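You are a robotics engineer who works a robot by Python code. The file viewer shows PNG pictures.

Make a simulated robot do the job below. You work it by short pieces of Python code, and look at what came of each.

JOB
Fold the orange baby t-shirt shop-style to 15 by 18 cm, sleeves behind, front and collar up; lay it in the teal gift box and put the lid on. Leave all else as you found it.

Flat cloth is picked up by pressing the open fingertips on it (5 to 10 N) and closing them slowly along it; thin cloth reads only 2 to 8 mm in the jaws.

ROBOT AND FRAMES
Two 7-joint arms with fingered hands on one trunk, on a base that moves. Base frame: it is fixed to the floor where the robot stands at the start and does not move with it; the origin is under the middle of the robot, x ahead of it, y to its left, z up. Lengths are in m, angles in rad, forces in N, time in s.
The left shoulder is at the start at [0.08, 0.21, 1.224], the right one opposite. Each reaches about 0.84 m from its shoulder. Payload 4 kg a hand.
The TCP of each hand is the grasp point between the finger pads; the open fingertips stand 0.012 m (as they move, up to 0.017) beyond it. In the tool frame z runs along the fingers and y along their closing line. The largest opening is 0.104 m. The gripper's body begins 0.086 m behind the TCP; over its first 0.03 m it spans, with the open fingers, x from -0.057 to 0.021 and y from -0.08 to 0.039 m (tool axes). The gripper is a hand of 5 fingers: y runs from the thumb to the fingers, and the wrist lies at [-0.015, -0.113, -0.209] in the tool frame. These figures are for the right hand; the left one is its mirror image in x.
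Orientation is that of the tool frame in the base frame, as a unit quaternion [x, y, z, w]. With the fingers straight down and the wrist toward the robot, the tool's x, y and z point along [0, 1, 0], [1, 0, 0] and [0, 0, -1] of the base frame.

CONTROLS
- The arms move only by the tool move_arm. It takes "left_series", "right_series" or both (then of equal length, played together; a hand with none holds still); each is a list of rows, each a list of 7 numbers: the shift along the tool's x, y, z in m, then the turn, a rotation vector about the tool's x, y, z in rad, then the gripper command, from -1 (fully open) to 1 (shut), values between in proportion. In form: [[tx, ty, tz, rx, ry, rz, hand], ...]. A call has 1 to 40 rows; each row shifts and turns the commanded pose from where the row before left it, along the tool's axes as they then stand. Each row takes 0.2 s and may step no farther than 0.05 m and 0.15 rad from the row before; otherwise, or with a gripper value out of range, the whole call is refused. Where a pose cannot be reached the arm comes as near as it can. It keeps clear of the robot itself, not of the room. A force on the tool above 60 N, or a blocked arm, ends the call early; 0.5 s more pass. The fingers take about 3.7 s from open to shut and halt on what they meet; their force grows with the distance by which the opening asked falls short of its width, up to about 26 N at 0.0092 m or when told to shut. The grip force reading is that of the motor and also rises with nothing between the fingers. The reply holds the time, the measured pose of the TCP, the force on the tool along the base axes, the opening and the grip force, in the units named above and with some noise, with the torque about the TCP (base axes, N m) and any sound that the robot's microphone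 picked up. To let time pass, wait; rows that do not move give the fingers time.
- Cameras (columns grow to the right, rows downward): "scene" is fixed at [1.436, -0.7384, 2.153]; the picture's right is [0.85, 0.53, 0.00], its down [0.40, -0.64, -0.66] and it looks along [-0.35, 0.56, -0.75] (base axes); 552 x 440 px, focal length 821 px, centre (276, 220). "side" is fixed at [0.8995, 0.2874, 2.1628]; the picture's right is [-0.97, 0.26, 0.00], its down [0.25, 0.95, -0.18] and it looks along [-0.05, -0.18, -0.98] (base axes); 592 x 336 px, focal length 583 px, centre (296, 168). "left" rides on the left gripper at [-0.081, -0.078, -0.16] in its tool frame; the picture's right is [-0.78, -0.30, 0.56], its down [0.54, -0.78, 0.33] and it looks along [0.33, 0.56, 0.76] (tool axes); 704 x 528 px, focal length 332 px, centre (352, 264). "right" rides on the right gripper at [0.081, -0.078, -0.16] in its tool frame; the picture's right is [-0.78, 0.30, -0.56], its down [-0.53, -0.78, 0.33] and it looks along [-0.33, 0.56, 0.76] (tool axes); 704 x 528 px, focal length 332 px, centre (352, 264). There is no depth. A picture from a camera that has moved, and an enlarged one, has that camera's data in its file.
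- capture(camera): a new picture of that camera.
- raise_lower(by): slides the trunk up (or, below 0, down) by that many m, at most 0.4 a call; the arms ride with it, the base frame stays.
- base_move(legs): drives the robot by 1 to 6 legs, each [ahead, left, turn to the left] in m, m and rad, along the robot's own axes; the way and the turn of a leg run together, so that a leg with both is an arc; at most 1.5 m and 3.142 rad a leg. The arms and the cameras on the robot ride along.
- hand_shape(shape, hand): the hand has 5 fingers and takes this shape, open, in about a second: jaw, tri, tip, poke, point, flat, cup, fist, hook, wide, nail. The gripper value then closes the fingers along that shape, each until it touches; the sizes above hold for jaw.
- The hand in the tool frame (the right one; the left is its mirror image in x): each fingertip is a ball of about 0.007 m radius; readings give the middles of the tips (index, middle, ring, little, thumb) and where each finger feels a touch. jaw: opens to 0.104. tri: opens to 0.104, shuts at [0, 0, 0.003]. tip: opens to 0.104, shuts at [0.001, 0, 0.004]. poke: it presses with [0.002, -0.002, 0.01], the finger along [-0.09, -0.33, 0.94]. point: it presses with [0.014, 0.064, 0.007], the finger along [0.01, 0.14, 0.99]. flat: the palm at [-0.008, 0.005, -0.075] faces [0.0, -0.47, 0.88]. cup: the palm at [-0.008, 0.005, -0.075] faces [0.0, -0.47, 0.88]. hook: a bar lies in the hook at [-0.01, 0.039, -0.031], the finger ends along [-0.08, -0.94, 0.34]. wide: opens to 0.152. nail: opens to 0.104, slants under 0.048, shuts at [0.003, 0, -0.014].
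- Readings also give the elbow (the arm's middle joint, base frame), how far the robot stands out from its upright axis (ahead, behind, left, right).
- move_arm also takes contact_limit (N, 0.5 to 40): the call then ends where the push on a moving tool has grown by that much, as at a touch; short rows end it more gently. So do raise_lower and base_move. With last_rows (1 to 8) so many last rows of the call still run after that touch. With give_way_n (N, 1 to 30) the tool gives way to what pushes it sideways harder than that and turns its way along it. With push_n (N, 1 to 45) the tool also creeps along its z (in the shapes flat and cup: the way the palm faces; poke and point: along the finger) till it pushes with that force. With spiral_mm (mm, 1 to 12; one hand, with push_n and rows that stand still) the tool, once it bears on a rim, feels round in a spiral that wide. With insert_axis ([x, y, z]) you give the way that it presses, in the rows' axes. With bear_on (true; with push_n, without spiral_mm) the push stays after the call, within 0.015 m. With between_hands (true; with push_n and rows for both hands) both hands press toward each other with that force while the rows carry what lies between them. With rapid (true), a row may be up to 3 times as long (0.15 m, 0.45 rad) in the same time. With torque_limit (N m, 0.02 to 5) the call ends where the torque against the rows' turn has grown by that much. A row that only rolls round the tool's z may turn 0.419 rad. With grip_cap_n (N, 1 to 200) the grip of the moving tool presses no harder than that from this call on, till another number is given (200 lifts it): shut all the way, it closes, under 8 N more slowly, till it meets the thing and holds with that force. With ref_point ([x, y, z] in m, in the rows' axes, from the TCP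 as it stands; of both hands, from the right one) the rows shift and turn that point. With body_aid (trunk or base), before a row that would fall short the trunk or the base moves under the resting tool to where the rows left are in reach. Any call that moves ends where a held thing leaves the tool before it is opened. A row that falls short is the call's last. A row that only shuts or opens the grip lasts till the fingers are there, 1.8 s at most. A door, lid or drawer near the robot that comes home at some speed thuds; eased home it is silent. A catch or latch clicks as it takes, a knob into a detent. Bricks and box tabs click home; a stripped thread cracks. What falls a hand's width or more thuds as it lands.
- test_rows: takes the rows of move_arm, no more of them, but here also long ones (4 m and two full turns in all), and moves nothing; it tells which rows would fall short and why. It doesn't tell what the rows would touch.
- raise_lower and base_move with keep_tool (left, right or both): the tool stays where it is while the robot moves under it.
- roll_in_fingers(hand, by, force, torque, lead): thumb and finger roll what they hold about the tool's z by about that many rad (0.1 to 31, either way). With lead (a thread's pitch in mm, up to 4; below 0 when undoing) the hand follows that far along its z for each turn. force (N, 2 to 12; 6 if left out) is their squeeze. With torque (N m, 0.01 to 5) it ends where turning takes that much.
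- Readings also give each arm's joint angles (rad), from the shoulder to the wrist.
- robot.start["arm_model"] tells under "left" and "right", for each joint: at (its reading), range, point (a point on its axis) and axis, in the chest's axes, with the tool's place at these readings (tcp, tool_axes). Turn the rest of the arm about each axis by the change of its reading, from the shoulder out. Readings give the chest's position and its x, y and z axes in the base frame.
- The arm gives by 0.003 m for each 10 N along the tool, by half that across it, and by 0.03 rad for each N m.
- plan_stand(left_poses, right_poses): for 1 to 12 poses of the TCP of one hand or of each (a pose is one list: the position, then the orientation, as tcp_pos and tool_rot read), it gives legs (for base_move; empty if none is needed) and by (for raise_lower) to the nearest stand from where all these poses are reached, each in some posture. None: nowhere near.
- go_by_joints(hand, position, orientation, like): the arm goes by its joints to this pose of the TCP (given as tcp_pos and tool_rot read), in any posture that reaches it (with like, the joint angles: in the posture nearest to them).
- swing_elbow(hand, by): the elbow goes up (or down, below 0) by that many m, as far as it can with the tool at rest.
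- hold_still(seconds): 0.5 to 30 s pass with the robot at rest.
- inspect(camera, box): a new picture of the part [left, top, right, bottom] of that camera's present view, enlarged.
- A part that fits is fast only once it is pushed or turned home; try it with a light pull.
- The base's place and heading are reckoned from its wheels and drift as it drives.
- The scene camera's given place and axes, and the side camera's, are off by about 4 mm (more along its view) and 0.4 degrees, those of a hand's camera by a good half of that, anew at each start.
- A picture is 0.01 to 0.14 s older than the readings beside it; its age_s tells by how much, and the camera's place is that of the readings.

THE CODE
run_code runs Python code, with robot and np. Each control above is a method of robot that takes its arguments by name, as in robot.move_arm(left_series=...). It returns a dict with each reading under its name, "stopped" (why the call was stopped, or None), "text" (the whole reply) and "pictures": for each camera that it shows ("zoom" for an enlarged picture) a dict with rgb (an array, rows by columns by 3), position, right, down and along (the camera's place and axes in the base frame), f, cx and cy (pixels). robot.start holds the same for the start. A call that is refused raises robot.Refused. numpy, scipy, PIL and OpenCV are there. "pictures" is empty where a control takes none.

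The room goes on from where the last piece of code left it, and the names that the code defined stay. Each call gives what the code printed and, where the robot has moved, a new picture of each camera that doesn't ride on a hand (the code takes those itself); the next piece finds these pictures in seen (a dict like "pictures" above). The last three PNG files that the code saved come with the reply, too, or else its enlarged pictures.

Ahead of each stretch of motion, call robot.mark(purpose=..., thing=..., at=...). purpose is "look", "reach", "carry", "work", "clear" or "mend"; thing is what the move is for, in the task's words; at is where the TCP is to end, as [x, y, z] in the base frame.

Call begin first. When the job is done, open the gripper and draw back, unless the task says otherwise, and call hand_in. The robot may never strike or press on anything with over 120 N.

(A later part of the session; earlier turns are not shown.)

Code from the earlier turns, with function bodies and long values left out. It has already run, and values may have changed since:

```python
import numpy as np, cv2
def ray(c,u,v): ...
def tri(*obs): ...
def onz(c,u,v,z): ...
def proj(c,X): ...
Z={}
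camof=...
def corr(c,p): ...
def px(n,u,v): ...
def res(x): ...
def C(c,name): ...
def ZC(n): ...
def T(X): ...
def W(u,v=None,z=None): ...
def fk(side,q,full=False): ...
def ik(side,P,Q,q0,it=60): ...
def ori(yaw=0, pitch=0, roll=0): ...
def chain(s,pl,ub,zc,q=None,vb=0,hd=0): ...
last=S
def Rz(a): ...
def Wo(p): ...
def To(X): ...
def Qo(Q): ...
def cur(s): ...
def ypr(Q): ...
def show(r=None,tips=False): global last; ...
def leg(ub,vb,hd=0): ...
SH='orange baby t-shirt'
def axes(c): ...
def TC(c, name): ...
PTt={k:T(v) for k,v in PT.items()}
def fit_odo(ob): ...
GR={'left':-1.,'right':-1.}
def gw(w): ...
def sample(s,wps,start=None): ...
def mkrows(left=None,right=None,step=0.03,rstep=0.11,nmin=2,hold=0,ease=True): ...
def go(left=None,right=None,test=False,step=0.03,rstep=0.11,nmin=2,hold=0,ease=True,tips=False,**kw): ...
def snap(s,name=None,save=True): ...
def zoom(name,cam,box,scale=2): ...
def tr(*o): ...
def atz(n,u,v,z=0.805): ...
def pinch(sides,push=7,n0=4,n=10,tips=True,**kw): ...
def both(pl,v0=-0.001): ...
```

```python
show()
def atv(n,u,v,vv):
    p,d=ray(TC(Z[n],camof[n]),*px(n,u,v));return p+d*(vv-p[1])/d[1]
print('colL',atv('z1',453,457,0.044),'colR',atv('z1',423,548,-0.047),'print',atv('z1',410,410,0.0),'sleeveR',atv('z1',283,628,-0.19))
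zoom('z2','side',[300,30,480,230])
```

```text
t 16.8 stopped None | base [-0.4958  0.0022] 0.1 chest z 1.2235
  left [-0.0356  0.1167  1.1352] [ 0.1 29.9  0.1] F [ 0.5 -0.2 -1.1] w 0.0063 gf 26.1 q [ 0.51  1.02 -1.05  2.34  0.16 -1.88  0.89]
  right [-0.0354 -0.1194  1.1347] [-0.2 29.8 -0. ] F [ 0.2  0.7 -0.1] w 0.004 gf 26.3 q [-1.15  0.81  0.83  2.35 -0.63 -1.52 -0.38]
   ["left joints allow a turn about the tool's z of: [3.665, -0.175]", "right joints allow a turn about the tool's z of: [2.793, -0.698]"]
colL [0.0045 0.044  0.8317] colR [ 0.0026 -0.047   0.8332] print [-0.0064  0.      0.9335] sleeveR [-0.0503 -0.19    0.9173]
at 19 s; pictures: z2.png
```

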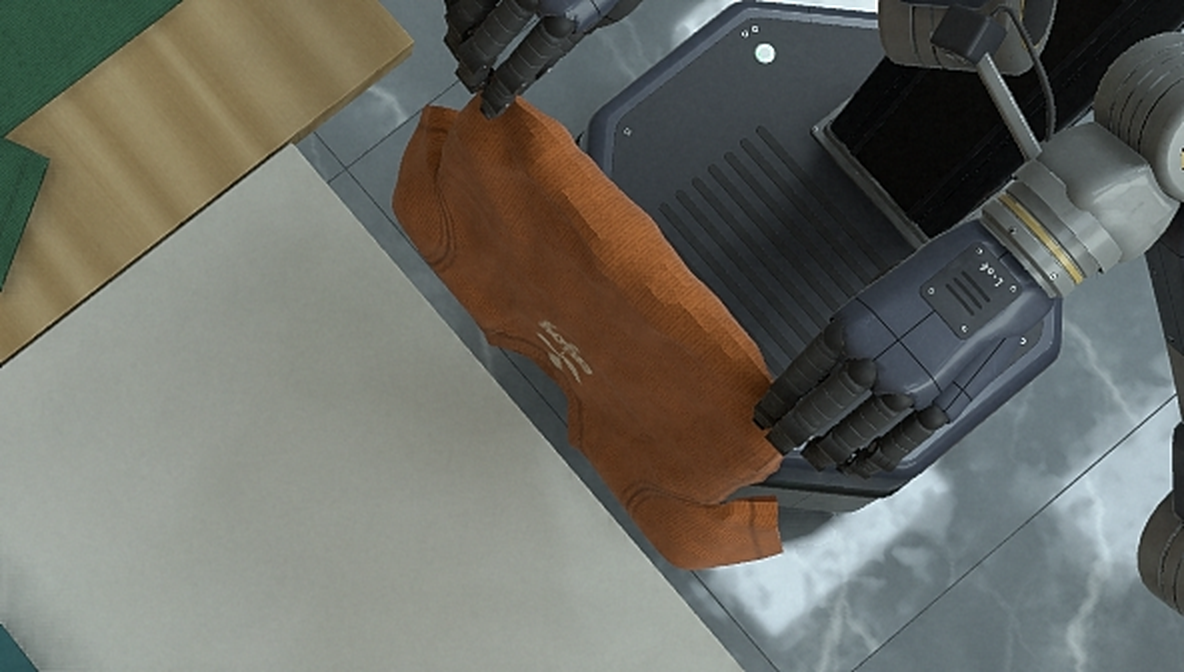

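```python
for ub,zc in [(-0.30,1.2235),(-0.30,1.15),(-0.33,1.15)]:
    print(ub,zc)
    q=chain('left',[((0.265,0.117,0.82),(0,0,0)),((0.30,0.11,0.813),(-90,0,0)),((0.30,0.07,0.88),(-90,0,0)),((0.30,0.03,0.82),(-90,0,0)),((0.06,-0.19,0.813),(-90,0,0)),((0.06,-0.07,0.94),(-90,0,0)),((0.06,0.04,0.83),(-90,0,0)),((0.30,0.05,0.815),(-30,0,-15)),((0.15,0.05,0.97),(-30,0,-15)),((0.02,0.05,0.83),(-30,0,-15))],ub,zc,q=last['left_joint angles'])
```

```text
-0.3 1.2235
   l (0.265, 0.117, 0.82) (0, 0, 0) e0.000 m0.84 [ 0.57  0.66 -1.23  1.44  0.21 -1.16  0.71] [-0.08  0.32  0.98]
   l (0.3, 0.11, 0.813) (-90, 0, 0) e0.000 m0.49 [ 0.29  1.1  -1.21  0.52  1.7  -1.26 -1.55] [0.03 0.3  1.08]
   l (0.3, 0.07, 0.88) (-90, 0, 0) e0.000 m0.67 [ 0.29  1.18 -1.22  0.7   1.69 -1.29 -1.33] [0.04 0.31 1.1 ]
   l (0.3, 0.03, 0.82) (-90, 0, 0) e0.000 m0.48 [ 0.13  1.12 -1.21  0.51  1.7  -1.18 -1.42] [0.04 0.26 1.09]
   l (0.06, -0.19, 0.813) (-90, 0, 0) e0.000 m1.05 [-0.04  0.94 -1.52  1.29  1.13 -0.82 -0.3 ] [0.02 0.22 1.05]
   l (0.06, -0.07, 0.94) (-90, 0, 0) e0.000 m0.77 [ 0.41  1.1  -1.48  1.79  1.29 -1.13 -0.27] [0.01 0.33 1.09]
   l (0.06, 0.04, 0.83) (-90, 0, 0) e0.000 m0.77 [ 0.91  0.89 -1.79  1.77  1.29 -1.02 -0.75] [-0.09  0.41  1.04]
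   l (0.3, 0.05, 0.815) (-30, 0, -15) e0.000 m1.00 [ 0.47  0.94 -1.35  1.04  1.21 -0.78 -0.02] [-0.02  0.33  1.04]
   l (0.15, 0.05, 0.97) (-30, 0, -15) e0.000 m0.65 [ 0.82  1.02 -1.4   1.92  1.01 -1.2   0.54] [-0.06  0.41  1.07]
   l (0.02, 0.05, 0.83) (-30, 0, -15) e0.000 m0.30 [ 1.46  0.72 -2.26  2.1   0.45 -0.9   0.54] [-0.22  0.42  1.01]
-0.3 1.15
   l (0.265, 0.117, 0.82) (0, 0, 0) e0.000 m0.64 [ 0.52  0.74 -1.11  1.57  0.28 -1.37  0.67] [-0.06  0.32  0.92]
   l (0.3, 0.11, 0.813) (-90, 0, 0) e0.000 m0.62 [ 0.35  1.14 -1.08  0.72  1.56 -1.39 -1.37] [0.02 0.32 1.02]
   l (0.3, 0.07, 0.88) (-90, 0, 0) e0.000 m0.57 [ 0.3   1.24 -1.06  0.81  1.58 -1.44 -1.2 ] [0.04 0.31 1.04]
   l (0.3, 0.03, 0.82) (-90, 0, 0) e0.000 m0.67 [ 0.19  1.16 -1.08  0.7   1.55 -1.31 -1.25] [0.04 0.28 1.02]
   l (0.06, -0.19, 0.813) (-90, 0, 0) e0.000 m0.96 [-0.04  0.97 -1.34  1.42  1.09 -1.05 -0.24] [0.02 0.22 0.98]
   l (0.06, -0.07, 0.94) (-90, 0, 0) e0.000 m0.62 [ 0.31  1.12 -1.2   1.82  1.33 -1.38 -0.21] [0.03 0.31 1.01]
   l (0.06, 0.04, 0.83) (-90, 0, 0) e0.000 m0.66 [ 0.86  0.8  -1.48  1.9   1.24 -1.35 -0.66] [-0.1   0.38  0.94]
   l (0.3, 0.05, 0.815) (-30, 0, -15) e0.000 m0.98 [ 0.46  0.94 -1.11  1.18  1.05 -1.03  0.04] [-0.02  0.33  0.97]
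   l (0.15, 0.05, 0.97) (-30, 0, -15) e0.000 m0.50 [ 0.66  1.02 -1.05  1.94  1.06 -1.51  0.53] [-0.03  0.38  0.99]
   l (0.02, 0.05, 0.83) (-30, 0, -15) e0.000 m0.29 [ 1.51  0.52 -2.04  2.27  0.54 -1.29  0.36] [-0.23  0.37  0.89]
-0.33 1.15
   l (0.265, 0.117, 0.82) (0, 0, 0) e0.000 m0.69 [ 0.45  0.8  -1.05  1.44  0.32 -1.32  0.65] [-0.07  0.32  0.94]
   l (0.3, 0.11, 0.813) (-90, 0, 0) e0.000 m0.40 [ 0.22  1.22 -1.    0.44  1.56 -1.41 -1.51] [0.02 0.28 1.04]
   l (0.3, 0.07, 0.88) (-90, 0, 0) e0.000 m0.52 [ 0.19  1.3  -0.99  0.55  1.57 -1.45 -1.32] [0.03 0.28 1.06]
   l (0.3, 0.03, 0.82) (-90, 0, 0) e0.000 m0.38 [ 0.06  1.24 -1.    0.42  1.56 -1.33 -1.39] [0.03 0.24 1.04]
   l (0.06, -0.19, 0.813) (-90, 0, 0) e0.000 m0.95 [-0.07  0.98 -1.27  1.32  1.14 -1.06 -0.35] [-0.01  0.21  0.98]
   l (0.06, -0.07, 0.94) (-90, 0, 0) e0.000 m0.60 [ 0.29  1.12 -1.14  1.72  1.34 -1.4  -0.31] [-0.    0.3   1.01]
   l (0.06, 0.04, 0.83) (-90, 0, 0) e0.000 m0.63 [ 0.77  0.8  -1.37  1.79  1.26 -1.38 -0.73] [-0.11  0.37  0.94]
   l (0.3, 0.05, 0.815) (-30, 0, -15) e0.000 m0.99 [ 0.36  0.99 -1.04  1.02  1.1  -1.01 -0.05] [-0.03  0.31  0.98]
   l (0.15, 0.05, 0.97) (-30, 0, -15) e0.000 m0.52 [ 0.61  1.04 -1.01  1.82  1.06 -1.49  0.46] [-0.05  0.37  0.99]
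   l (0.02, 0.05, 0.83) (-30, 0, -15) e0.000 m0.38 [ 1.38  0.41 -1.82  2.18  0.57 -1.36  0.25] [-0.25  0.33  0.88]
at 19 s; pictures: none, as the robot has not moved
```

```python
robot.mark(purpose='work',thing=SH,at=Wo([0.265,0.117,0.82]).tolist())
WL,WR=both([((-0.058,0.118,1.085),(0,25,0)),((-0.055,0.118,1.01),(0,15,0)),((-0.03,0.118,0.935),(0,5,0)),((0.005,0.118,0.885),(0,0,0))])
go(WL,WR,test=True)
r=go(WL,WR,step=0.024)
zoom('z1','scene',[60,100,300,380])
```

```text
11 rows every row is in reach
left fingertips at the last pose, as now bent (base frame): [[0.625, 0.16, 0.881], [0.617, 0.172, 0.882], [0.606, 0.185, 0.885], [0.602, 0.2, 0.897], [0.609, 0.156, 0.885]]
right fingertips at the last pose, as now bent (base frame): [[0.718, -0.046, 0.881], [0.719, -0.064, 0.884], [0.724, -0.079, 0.886], [0.733, -0.093, 0.898], [0.707, -0.054, 0.886]]
t 22.7 stopped None | base [-0.4958  0.0022] 0.1 chest z 1.2233
  left [0.0068 0.1168 0.8856] [-0.2  0.1 -0.2] F [-0.5  0.   1.1] w 0.0059 gf 26.6 q [ 0.71  0.69 -1.36  1.8   0.24 -1.42  0.8 ]
  right [ 0.0061 -0.1181  0.8853] [ 0.4 -0.  -0.2] F [-0.8 -0.3 -2.3] w 0.004 gf 25.7 q [-1.12  0.53  1.15  1.8  -0.4  -1.34 -0.2 ]
   ["left joints allow a turn about the tool's z of: [3.665, -0.873]", "right joints allow a turn about the tool's z of: [3.142, -1.571]"]
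at 24 s; pictures: scene, side, z1.png
```

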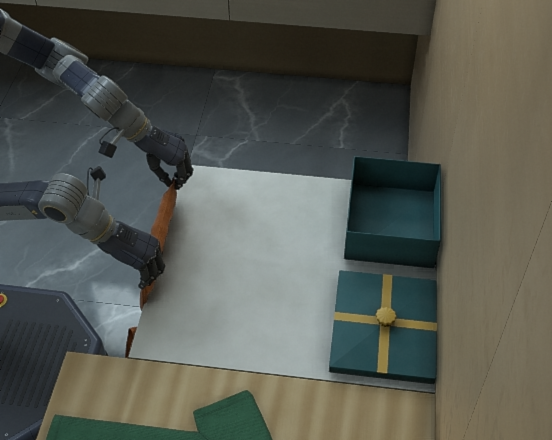

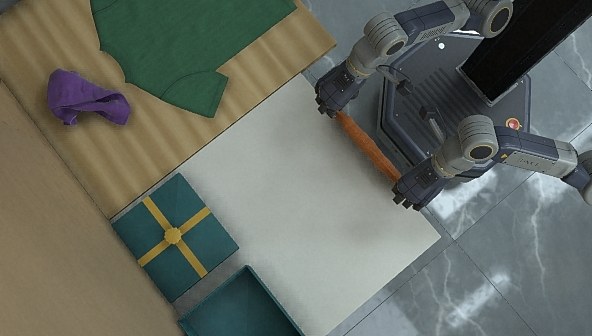

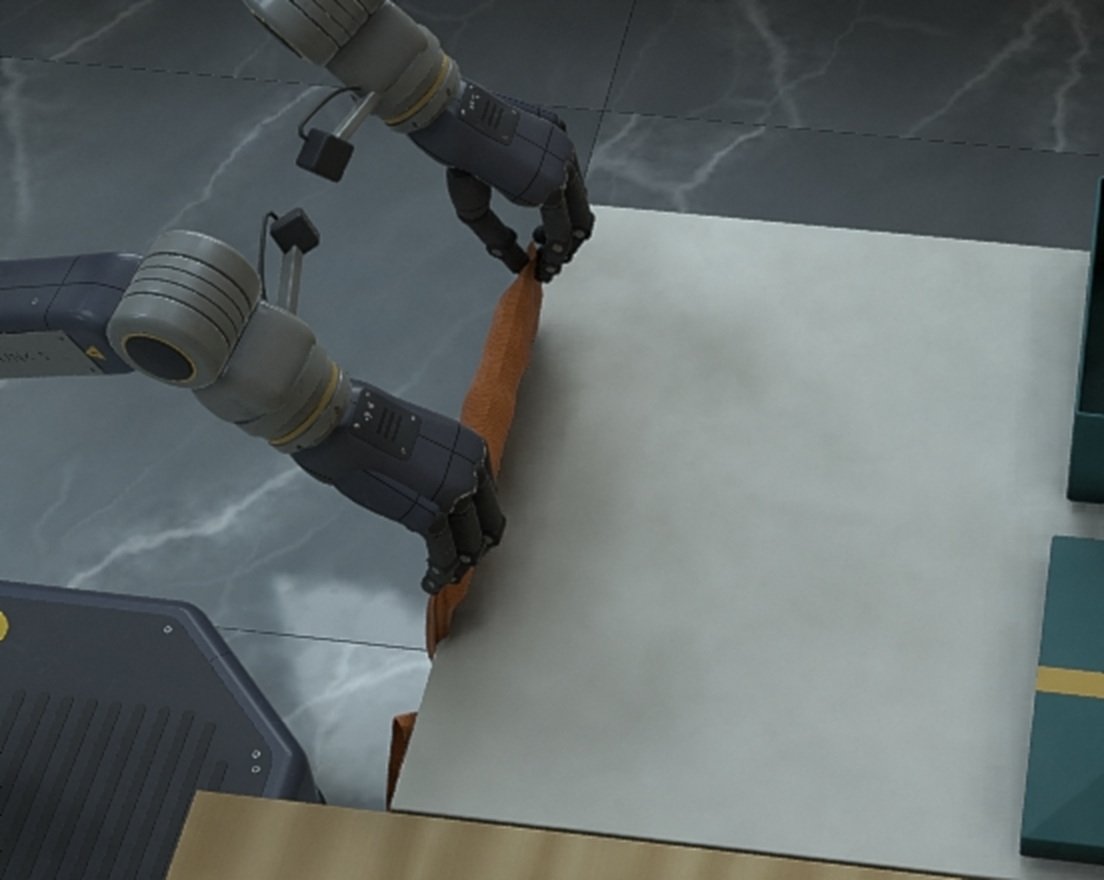

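```python
show(robot.base_move(legs=[[0.195,0,0]],contact_limit=15))
zoom('z1','scene',[100,130,340,390]);snap('left');snap('right')
```

```text
t 27.9 stopped None | base [-0.3065 -0.0014] -0.2 chest z 1.2233
  left [0.202  0.1147 0.8854] [-0.3  0.1 -0.2] F [-0.3 -1.1 -0.4] w 0.0059 gf 26.4 q [ 0.72  0.69 -1.36  1.8   0.24 -1.43  0.8 ]
  right [ 0.2014 -0.1207  0.8853] [ 0.3  0.1 -0.1] F [-1.8  1.1 -2.2] w 0.004 gf 26.1 q [-1.12  0.53  1.15  1.8  -0.4  -1.34 -0.2 ]
at 28 s; pictures: scene, side, z1.png, left.png, right.png
```

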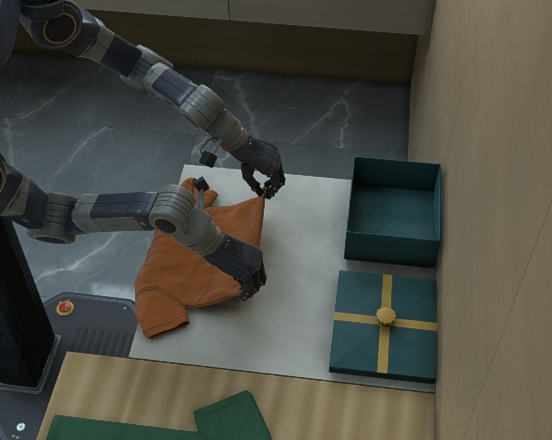

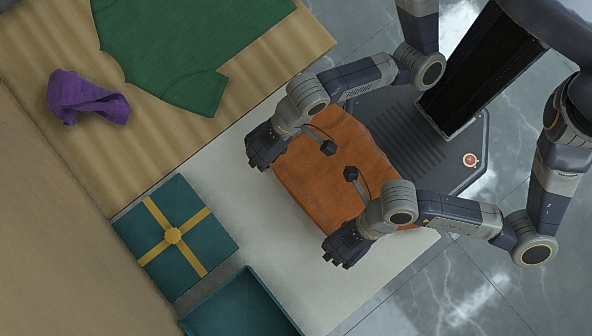

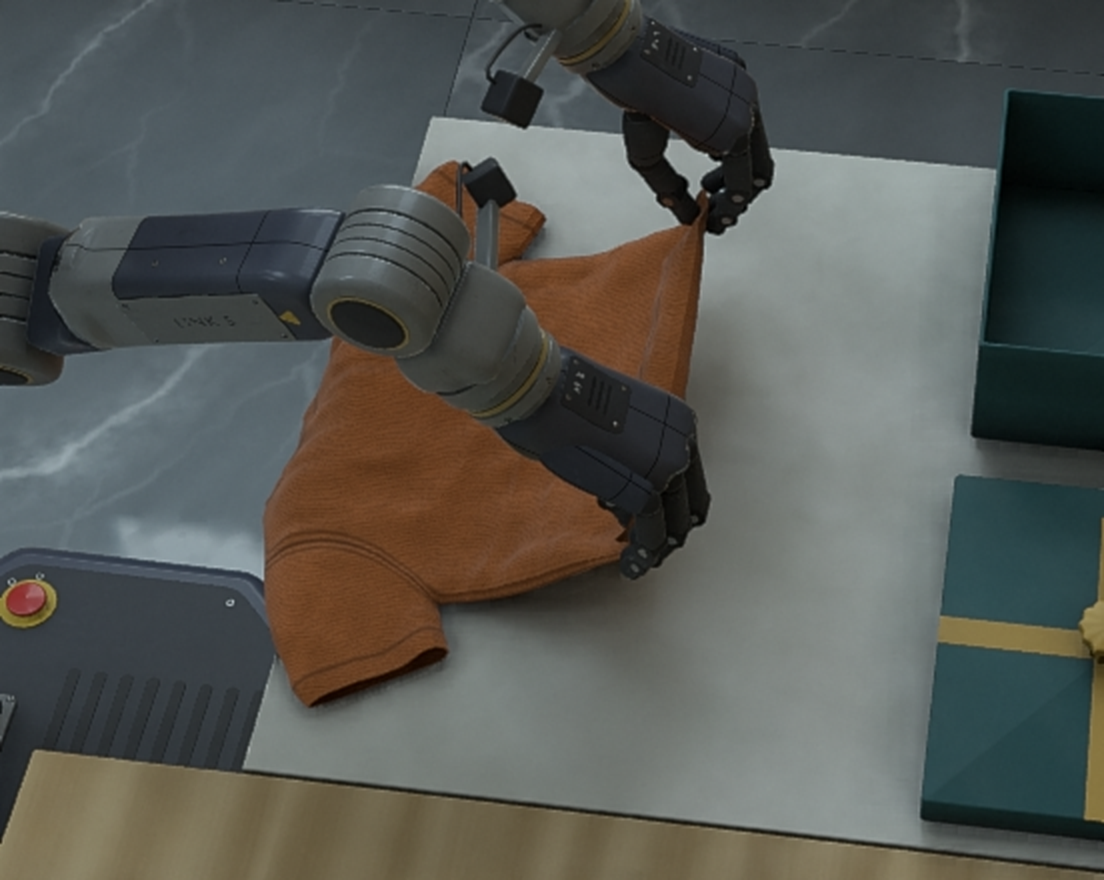

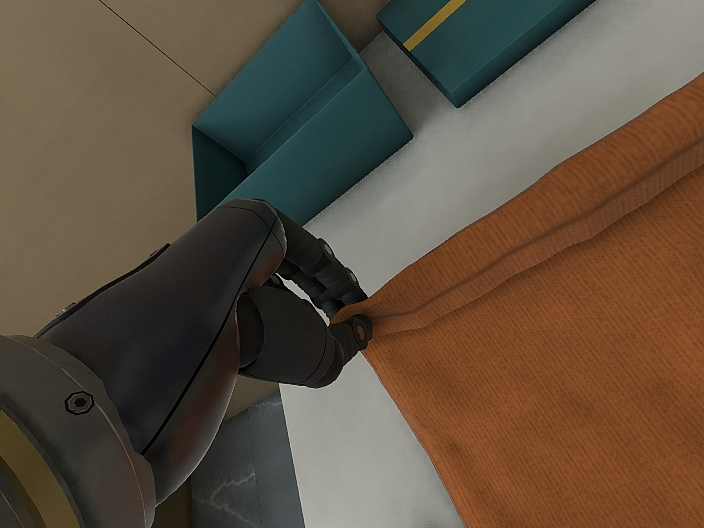

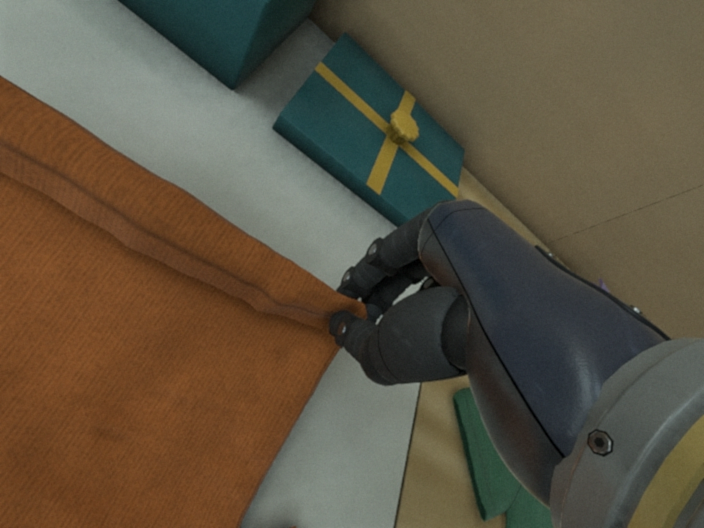

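```python
L,Rr=Z['left'],Z['right']
PTt['lidb_nl']=PTt['lid_nl']*[1,1,0]+[0,0,0.8015]
fit_odo([(L,'left','box_nr',364,65),(L,'left','box_fl',192,125),(L,'left','boxb_nr',412,137),(L,'left','lid_fl',377,15),(L,'left','lidb_nl',458,107),(Rr,'right','boxb_nr',234,88),(Rr,'right','lid_nl',274,126),(Rr,'right','lid_fl',343,34),(Rr,'right','lid_fr',464,152)])
print(atz('z1',311,706),atz('z1',447,653),atz('z1',441,601),atz('z1',455,161),atz('z1',546,218))
show()
```

```text
[  0.7   2.3  -0.7  -3.9   0.6   0.6   0.2   0.2   0.9   3.7  -3.3   0.9
   5.1 -12.    3.4  -2.4   4.2  -2.2] [ 0.0001  0.0004  0.     -0.0084]
[ 0.0296 -0.217   0.805 ] [ 0.0991 -0.1712  0.805 ] [ 0.0881 -0.136   0.805 ] [0.0241 0.2161 0.805 ] [0.094  0.1731 0.805 ]
t 27.9 stopped None | base [-0.3057 -0.0085] 0.5 chest z 1.2233
  left [0.2016 0.113  0.8854] [ 0.3  0.1 -0.2] F [-0.3 -1.1 -0.4] w 0.0059 gf 26.4 q [ 0.72  0.69 -1.36  1.8   0.24 -1.43  0.8 ]
  right [ 0.2035 -0.1224  0.8853] [ 0.9  0.1 -0.1] F [-1.8  1.1 -2.2] w 0.004 gf 26.1 q [-1.12  0.53  1.15  1.8  -0.4  -1.34 -0.2 ]
at 28 s; pictures: none, as the robot has not moved
```

```python
r=go([((0.245,0.1145,0.852),(0,0,0)),((0.277,0.115,0.822),(0,0,0))],[((0.246,-0.121,0.852),(0,0,0)),((0.278,-0.120,0.822),(0,0,0))],step=0.015)
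zoom('z1','scene',[130,150,370,390]);snap('left');snap('right')
```

```text
t 30.4 stopped None | base [-0.3058 -0.0085] 0.5 chest z 1.2239
  left [0.2762 0.1151 0.8224] [ 0.3  0.1 -0.2] F [ 0.3 -0.1  0.8] w 0.0059 gf 26.0 q [ 0.56  0.75 -1.29  1.4   0.28 -1.13  0.78]
  right [ 0.2774 -0.1201  0.8229] [-0.1  0.3  0. ] F [-1.6  1.1 -0.9] w 0.004 gf 26.2 q [-0.89  0.63  1.09  1.4  -0.43 -1.06 -0.2 ]
   ["left joints allow a turn about the tool's z of: [2.094, -1.92]", "right joints allow a turn about the tool's z of: [1.92, -2.094]"]
at 31 s; pictures: scene, side, z1.png, left.png, right.png
```

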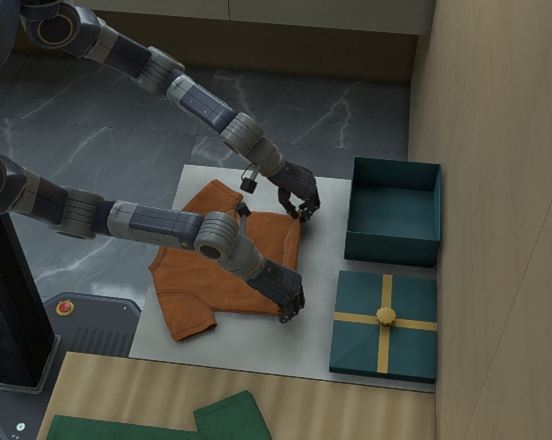

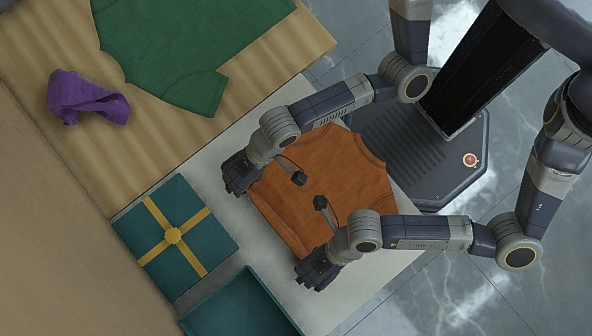

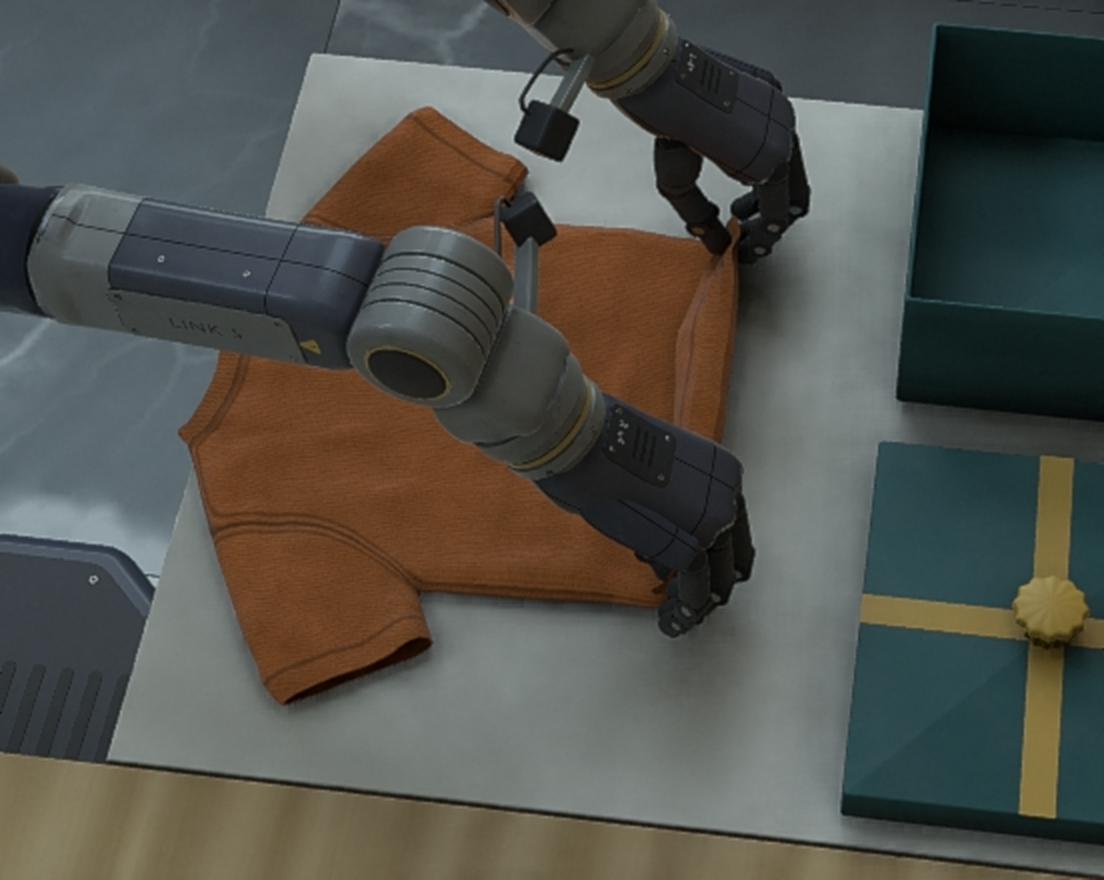

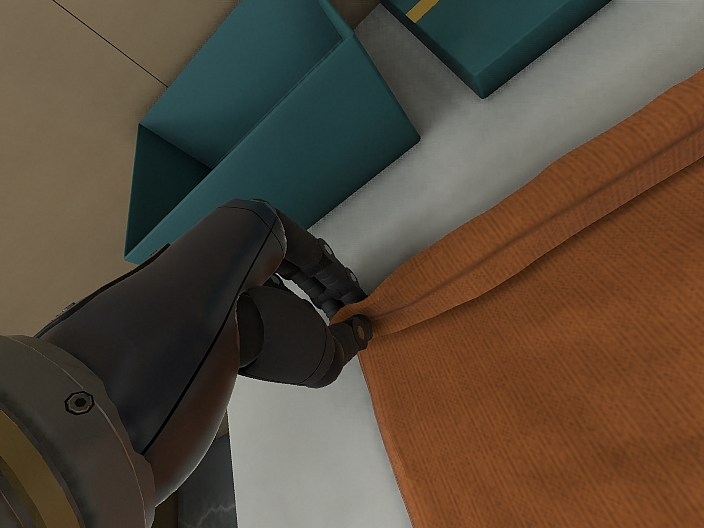

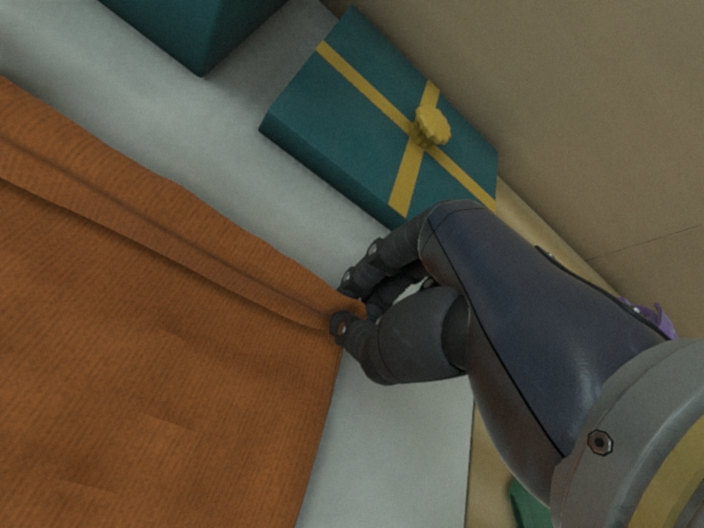

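```python
robot.mark(purpose='clear',thing=SH,at=Wo([0.31,0.115,0.87]).tolist())
g=gw(0.04);GR['left']=GR['right']=gw(0.012)
r=go([((0.295,0.115,0.826),(0,0,0),g)],[((0.296,-0.120,0.826),(0,0,0),g)],nmin=6,ease=False)
zoom('z1','scene',[130,150,370,390]);snap('left');snap('right')
```

```text
t 32.2 stopped None | base [-0.3058 -0.0085] 0.5 chest z 1.2239
  left [0.2949 0.1151 0.8255] [-0.2  0.   0.2] F [0.5 0.2 0.8] w 0.0371 gf 0.0 q [ 0.5   0.8  -1.26  1.32  0.32 -1.11  0.75]
  right [ 0.2965 -0.1198  0.8253] [-0.1 -0.4 -0.3] F [-0.6  0.7 -0.8] w 0.0383 gf 0.0 q [-0.82  0.69  1.06  1.32 -0.47 -1.05 -0.21]
   ["left joints allow a turn about the tool's z of: [1.92, -1.745]", "right joints allow a turn about the tool's z of: [1.745, -1.92]"]
at 32 s; pictures: scene, side, z1.png, left.png, right.png
```

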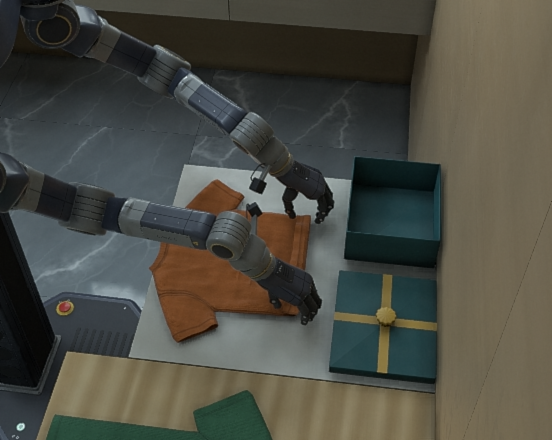

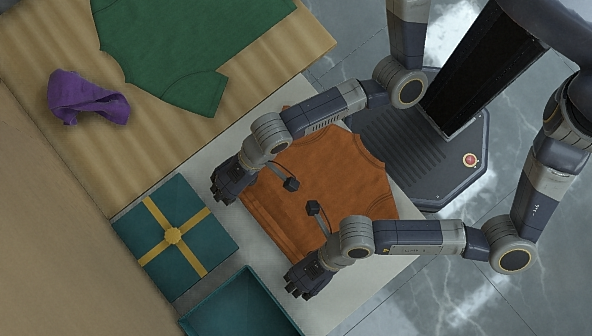

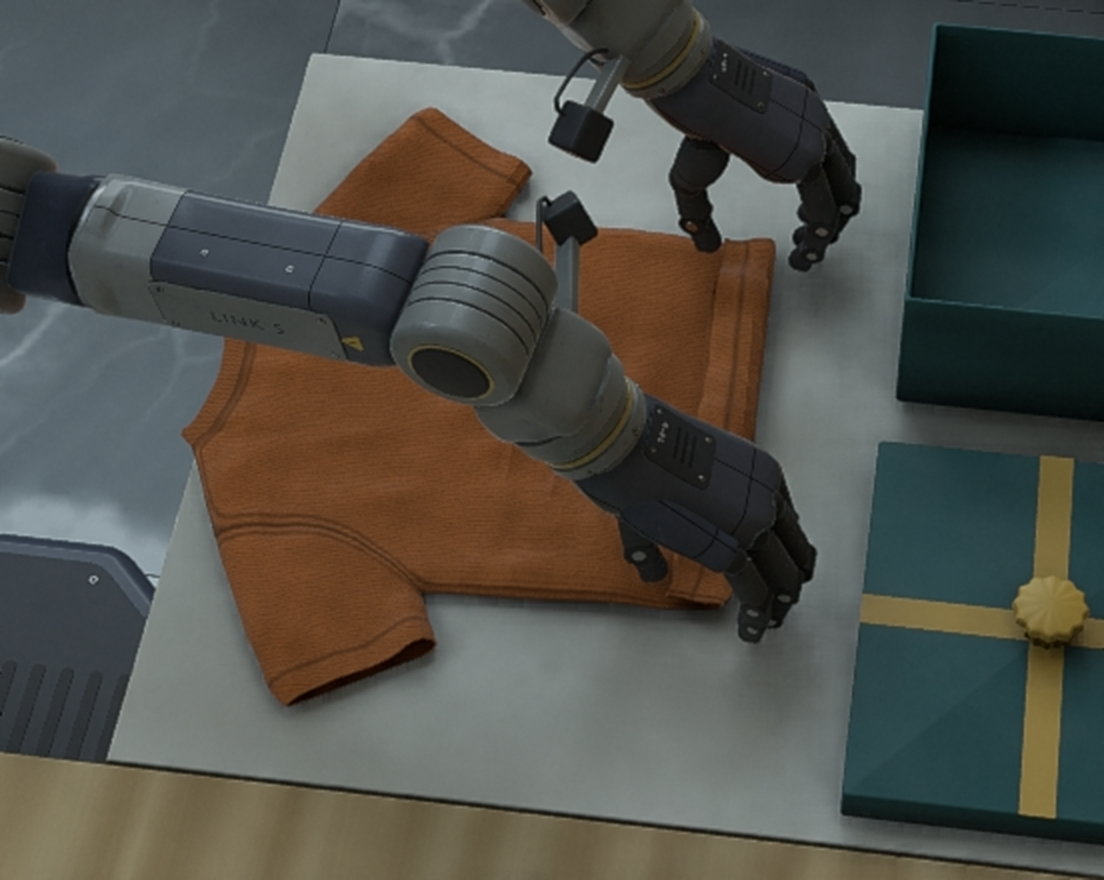

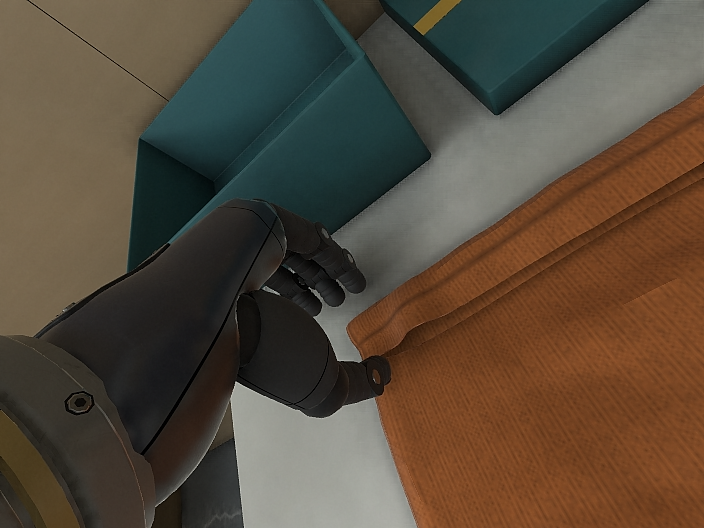

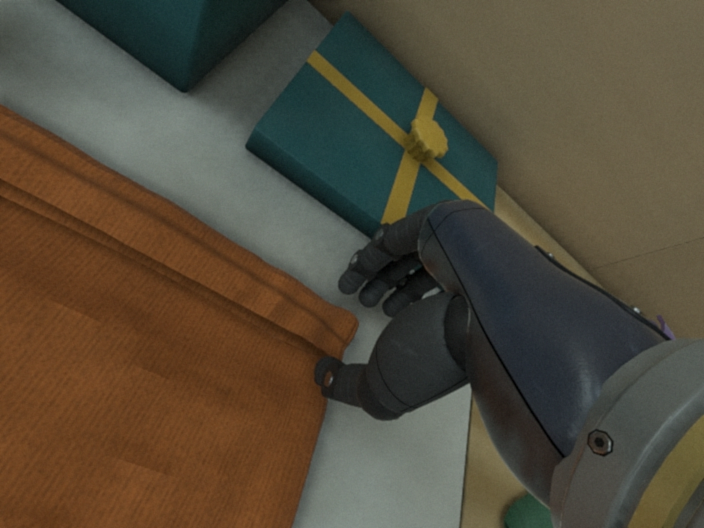

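```python
zoom('zl','left',[300,230,500,400],1);zoom('zr','right',[220,250,400,420],1);zoom('zs','scene',[255,195,325,330],2)
print(atz('z1',724,240,0.812),atz('z1',774,240,0.808),atz('z1',668,597,0.812),atz('z1',722,605,0.808),atz('z1',183,434),atz('z1',286,705),atz('z1',431,107))
```

```text
[0.2758 0.1285 0.812 ] [0.3049 0.1359 0.808 ] [ 0.2762 -0.1281  0.812 ] [ 0.3053 -0.1266  0.808 ] [-0.0094 -0.0503  0.805 ] [ 0.0861 -0.2177  0.805 ] [0.0828 0.2189 0.805 ]
at 32 s; pictures: zl.png, zr.png, zs.png
```

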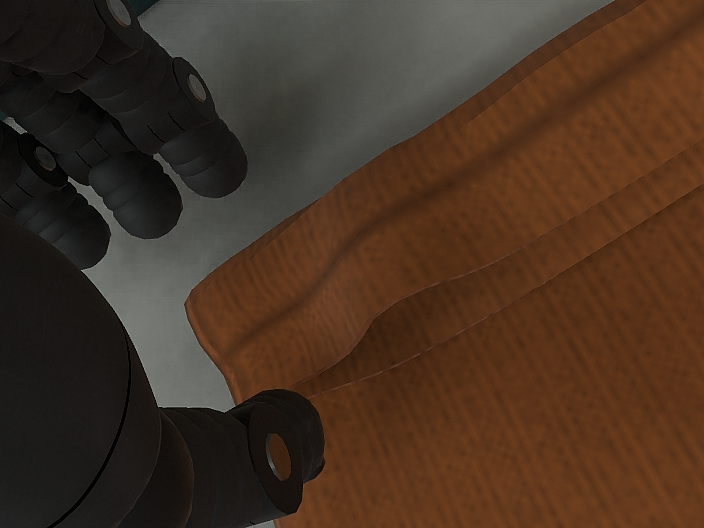

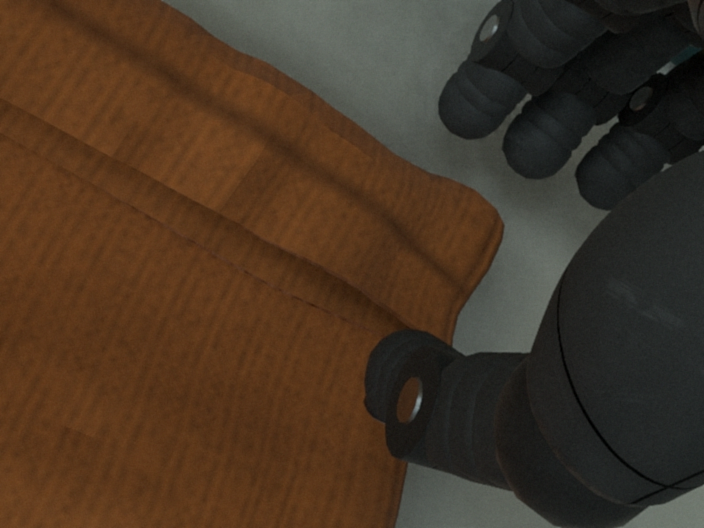

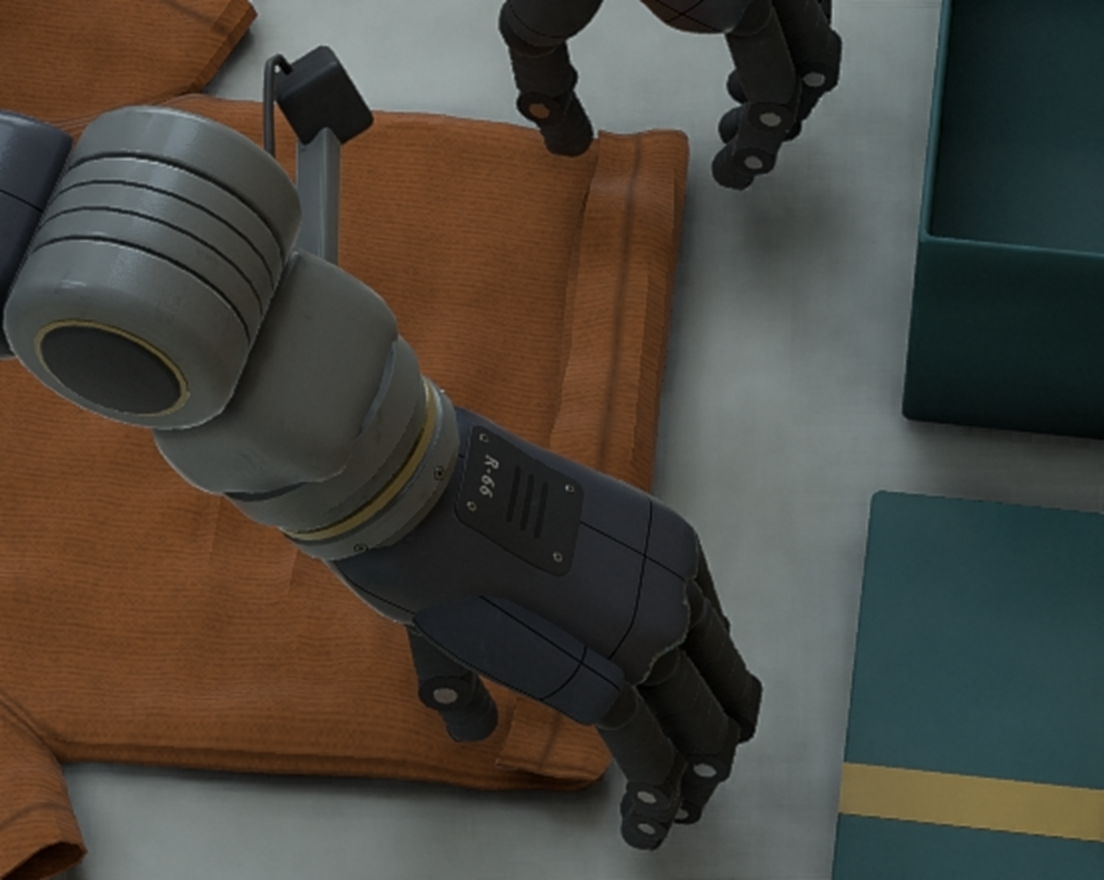

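```python
def tipat(p,o,w,thumb=True):
    Q=ori(*o);t=np.array([0,(-1 if thumb else 1)*(w/2+0.007),0.003])
    return (np.array(p)-Q@t,o,gw(w))
robot.mark(purpose='mend',thing=SH,at=Wo([0.345,0.11,0.82]).tolist())
WL=[tipat((0.264,0.110,0.8125),(0,10,0),0.038),tipat((0.30,0.108,0.812),(0,18,0),0.038)]
WR=[tipat((0.264,-0.112,0.8125),(0,10,0),0.038),tipat((0.30,-0.110,0.812),(0,18,0),0.038)]
go(WL,WR,test=True)
r=go(WL,WR,step=0.008,rstep=0.06)
zoom('zs','scene',[255,195,345,330],2);snap('left');snap('right')
```

```text
5 rows every row is in reach
left fingertips at the last pose, as now bent (base frame): [[0.932, 0.286, 0.828], [0.925, 0.302, 0.828], [0.918, 0.316, 0.832], [0.91, 0.33, 0.844], [0.881, 0.271, 0.812]]
right fingertips at the last pose, as now bent (base frame): [[1.014, 0.098, 0.828], [1.021, 0.082, 0.828], [1.027, 0.067, 0.832], [1.031, 0.051, 0.844], [0.969, 0.071, 0.812]]
t 35.3 stopped None | base [-0.3058 -0.0085] 0.5 chest z 1.2235
  left [0.3236 0.1082 0.8234] [-0.3 17.9 -0.1] F [-0.6 -1.1 -0.7] w 0.0369 gf 0.0 q [ 0.56  0.66 -1.31  1.33 -0.1  -0.84  0.96]
  right [ 0.3242 -0.109   0.8237] [ 0.  18.4  0.3] F [ 0.6  0.6 -0.3] w 0.0382 gf 0.0 q [-0.94  0.53  1.09  1.34 -0.32 -0.64 -0.17]
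   ["left joints allow a turn about the tool's z of: [0.698, -2.094]", "right joints allow a turn about the tool's z of: [2.269, -2.443]"]
at 35 s; pictures: scene, side, zs.png, left.png, right.png
```

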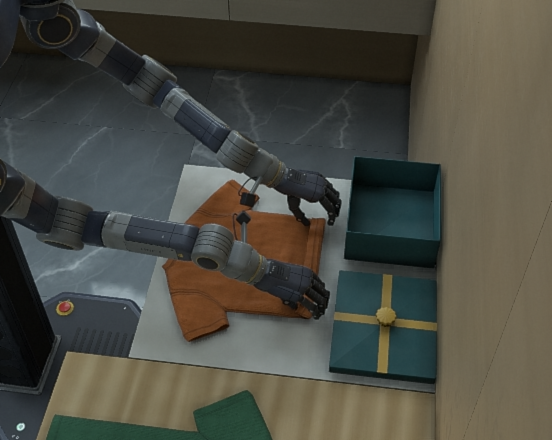

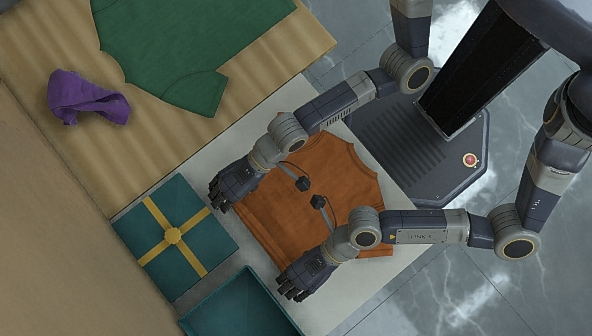

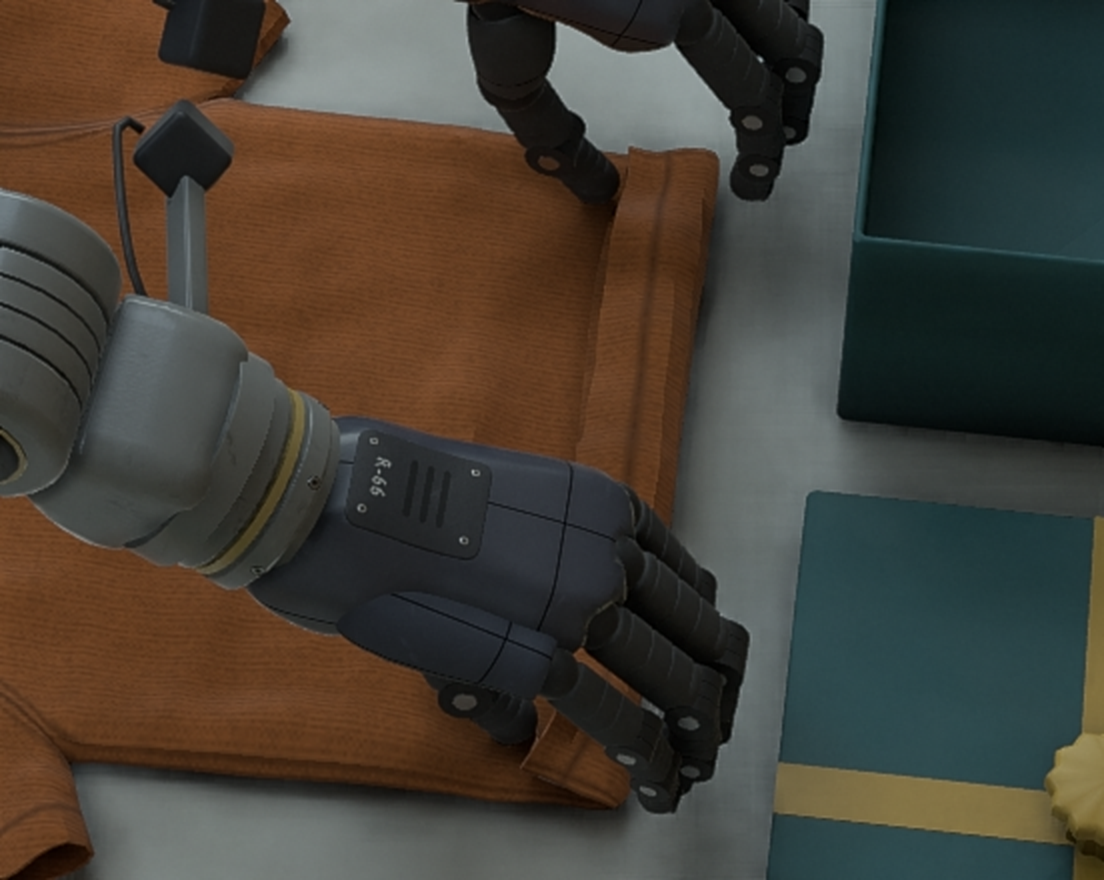

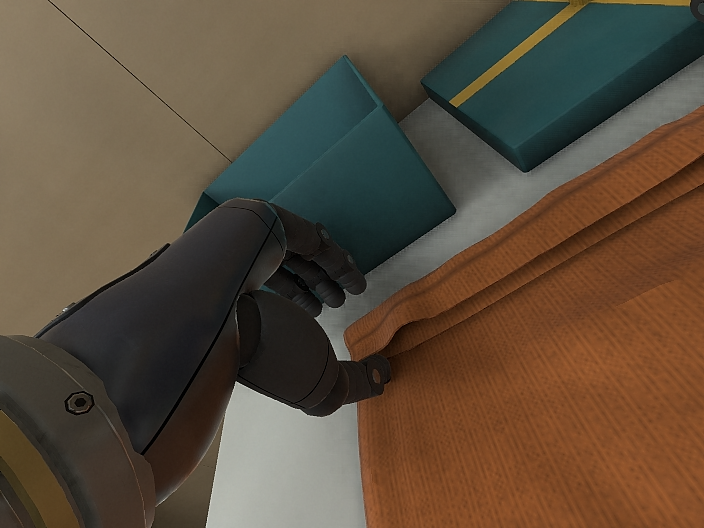

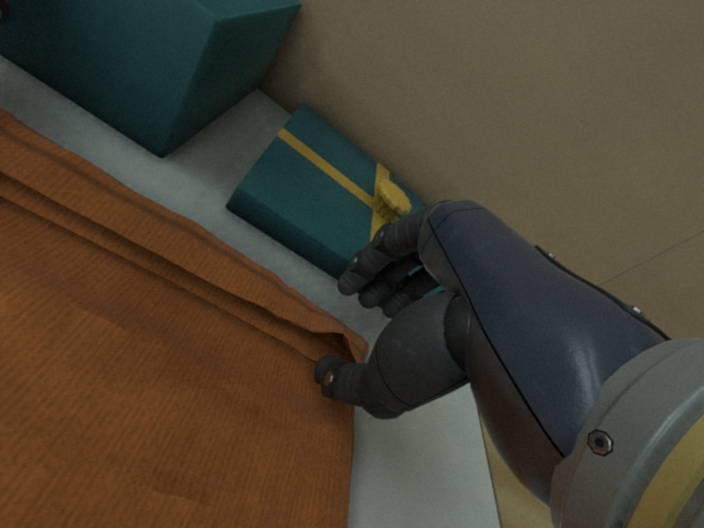

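```python
robot.mark(purpose='mend',thing=SH,at=Wo([0.268,0.11,0.82]).tolist())
WL=[tipat((0.25,0.108,0.8118),(0,24,0),0.024)]
WR=[tipat((0.25,-0.110,0.8118),(0,24,0),0.024)]
r=go(WL,WR,step=0.008,rstep=0.06,tips=True)
zoom('z1','scene',[130,150,370,390]);snap('left');snap('right')
```

```text
t 37.5 stopped stopped in row 9 (right hand): the held thing left the tool; the commanded pose is now the measured one | base [-0.3058 -0.0085] 0.5 chest z 1.2237
  left [0.2671 0.1073 0.8224] [ 0.2 23.9  0.1] F [-0.  -0.5 -0.2] w 0.0248 gf 0.1 q [ 0.84  0.4  -1.48  1.54 -0.41 -0.8   0.98]
      [[-0.0063, 0.0178, 0.0042], [0.0112, 0.0194, 0.0042], [0.0262, 0.0185, 0.0001], [0.0433, 0.0206, -0.0118], [0.0001, -0.0202, 0.0025]]
  right [ 0.2665 -0.1106  0.8227] [ 0.2 23.9 -0.1] F [-0.8 -0.2 -0.1] w 0.0212 gf 0.1 q [-1.33  0.26  1.27  1.55 -0.35 -0.57  0.12]
      [[0.0062, 0.0191, 0.0043], [-0.0108, 0.0194, 0.0043], [-0.0273, 0.0192, 0.0], [-0.0435, 0.0225, -0.0118], [-0.0003, -0.0189, 0.0028]]
   ["left joints allow a turn about the tool's z of: [5.934, -2.618]", "right joints allow a turn about the tool's z of: [3.142, -3.316]", 'stopped in row 9 (right hand): the held thing left the tool; the commanded pose is now the measured one']
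at 38 s; pictures: scene, side, z1.png, left.png, right.png
```

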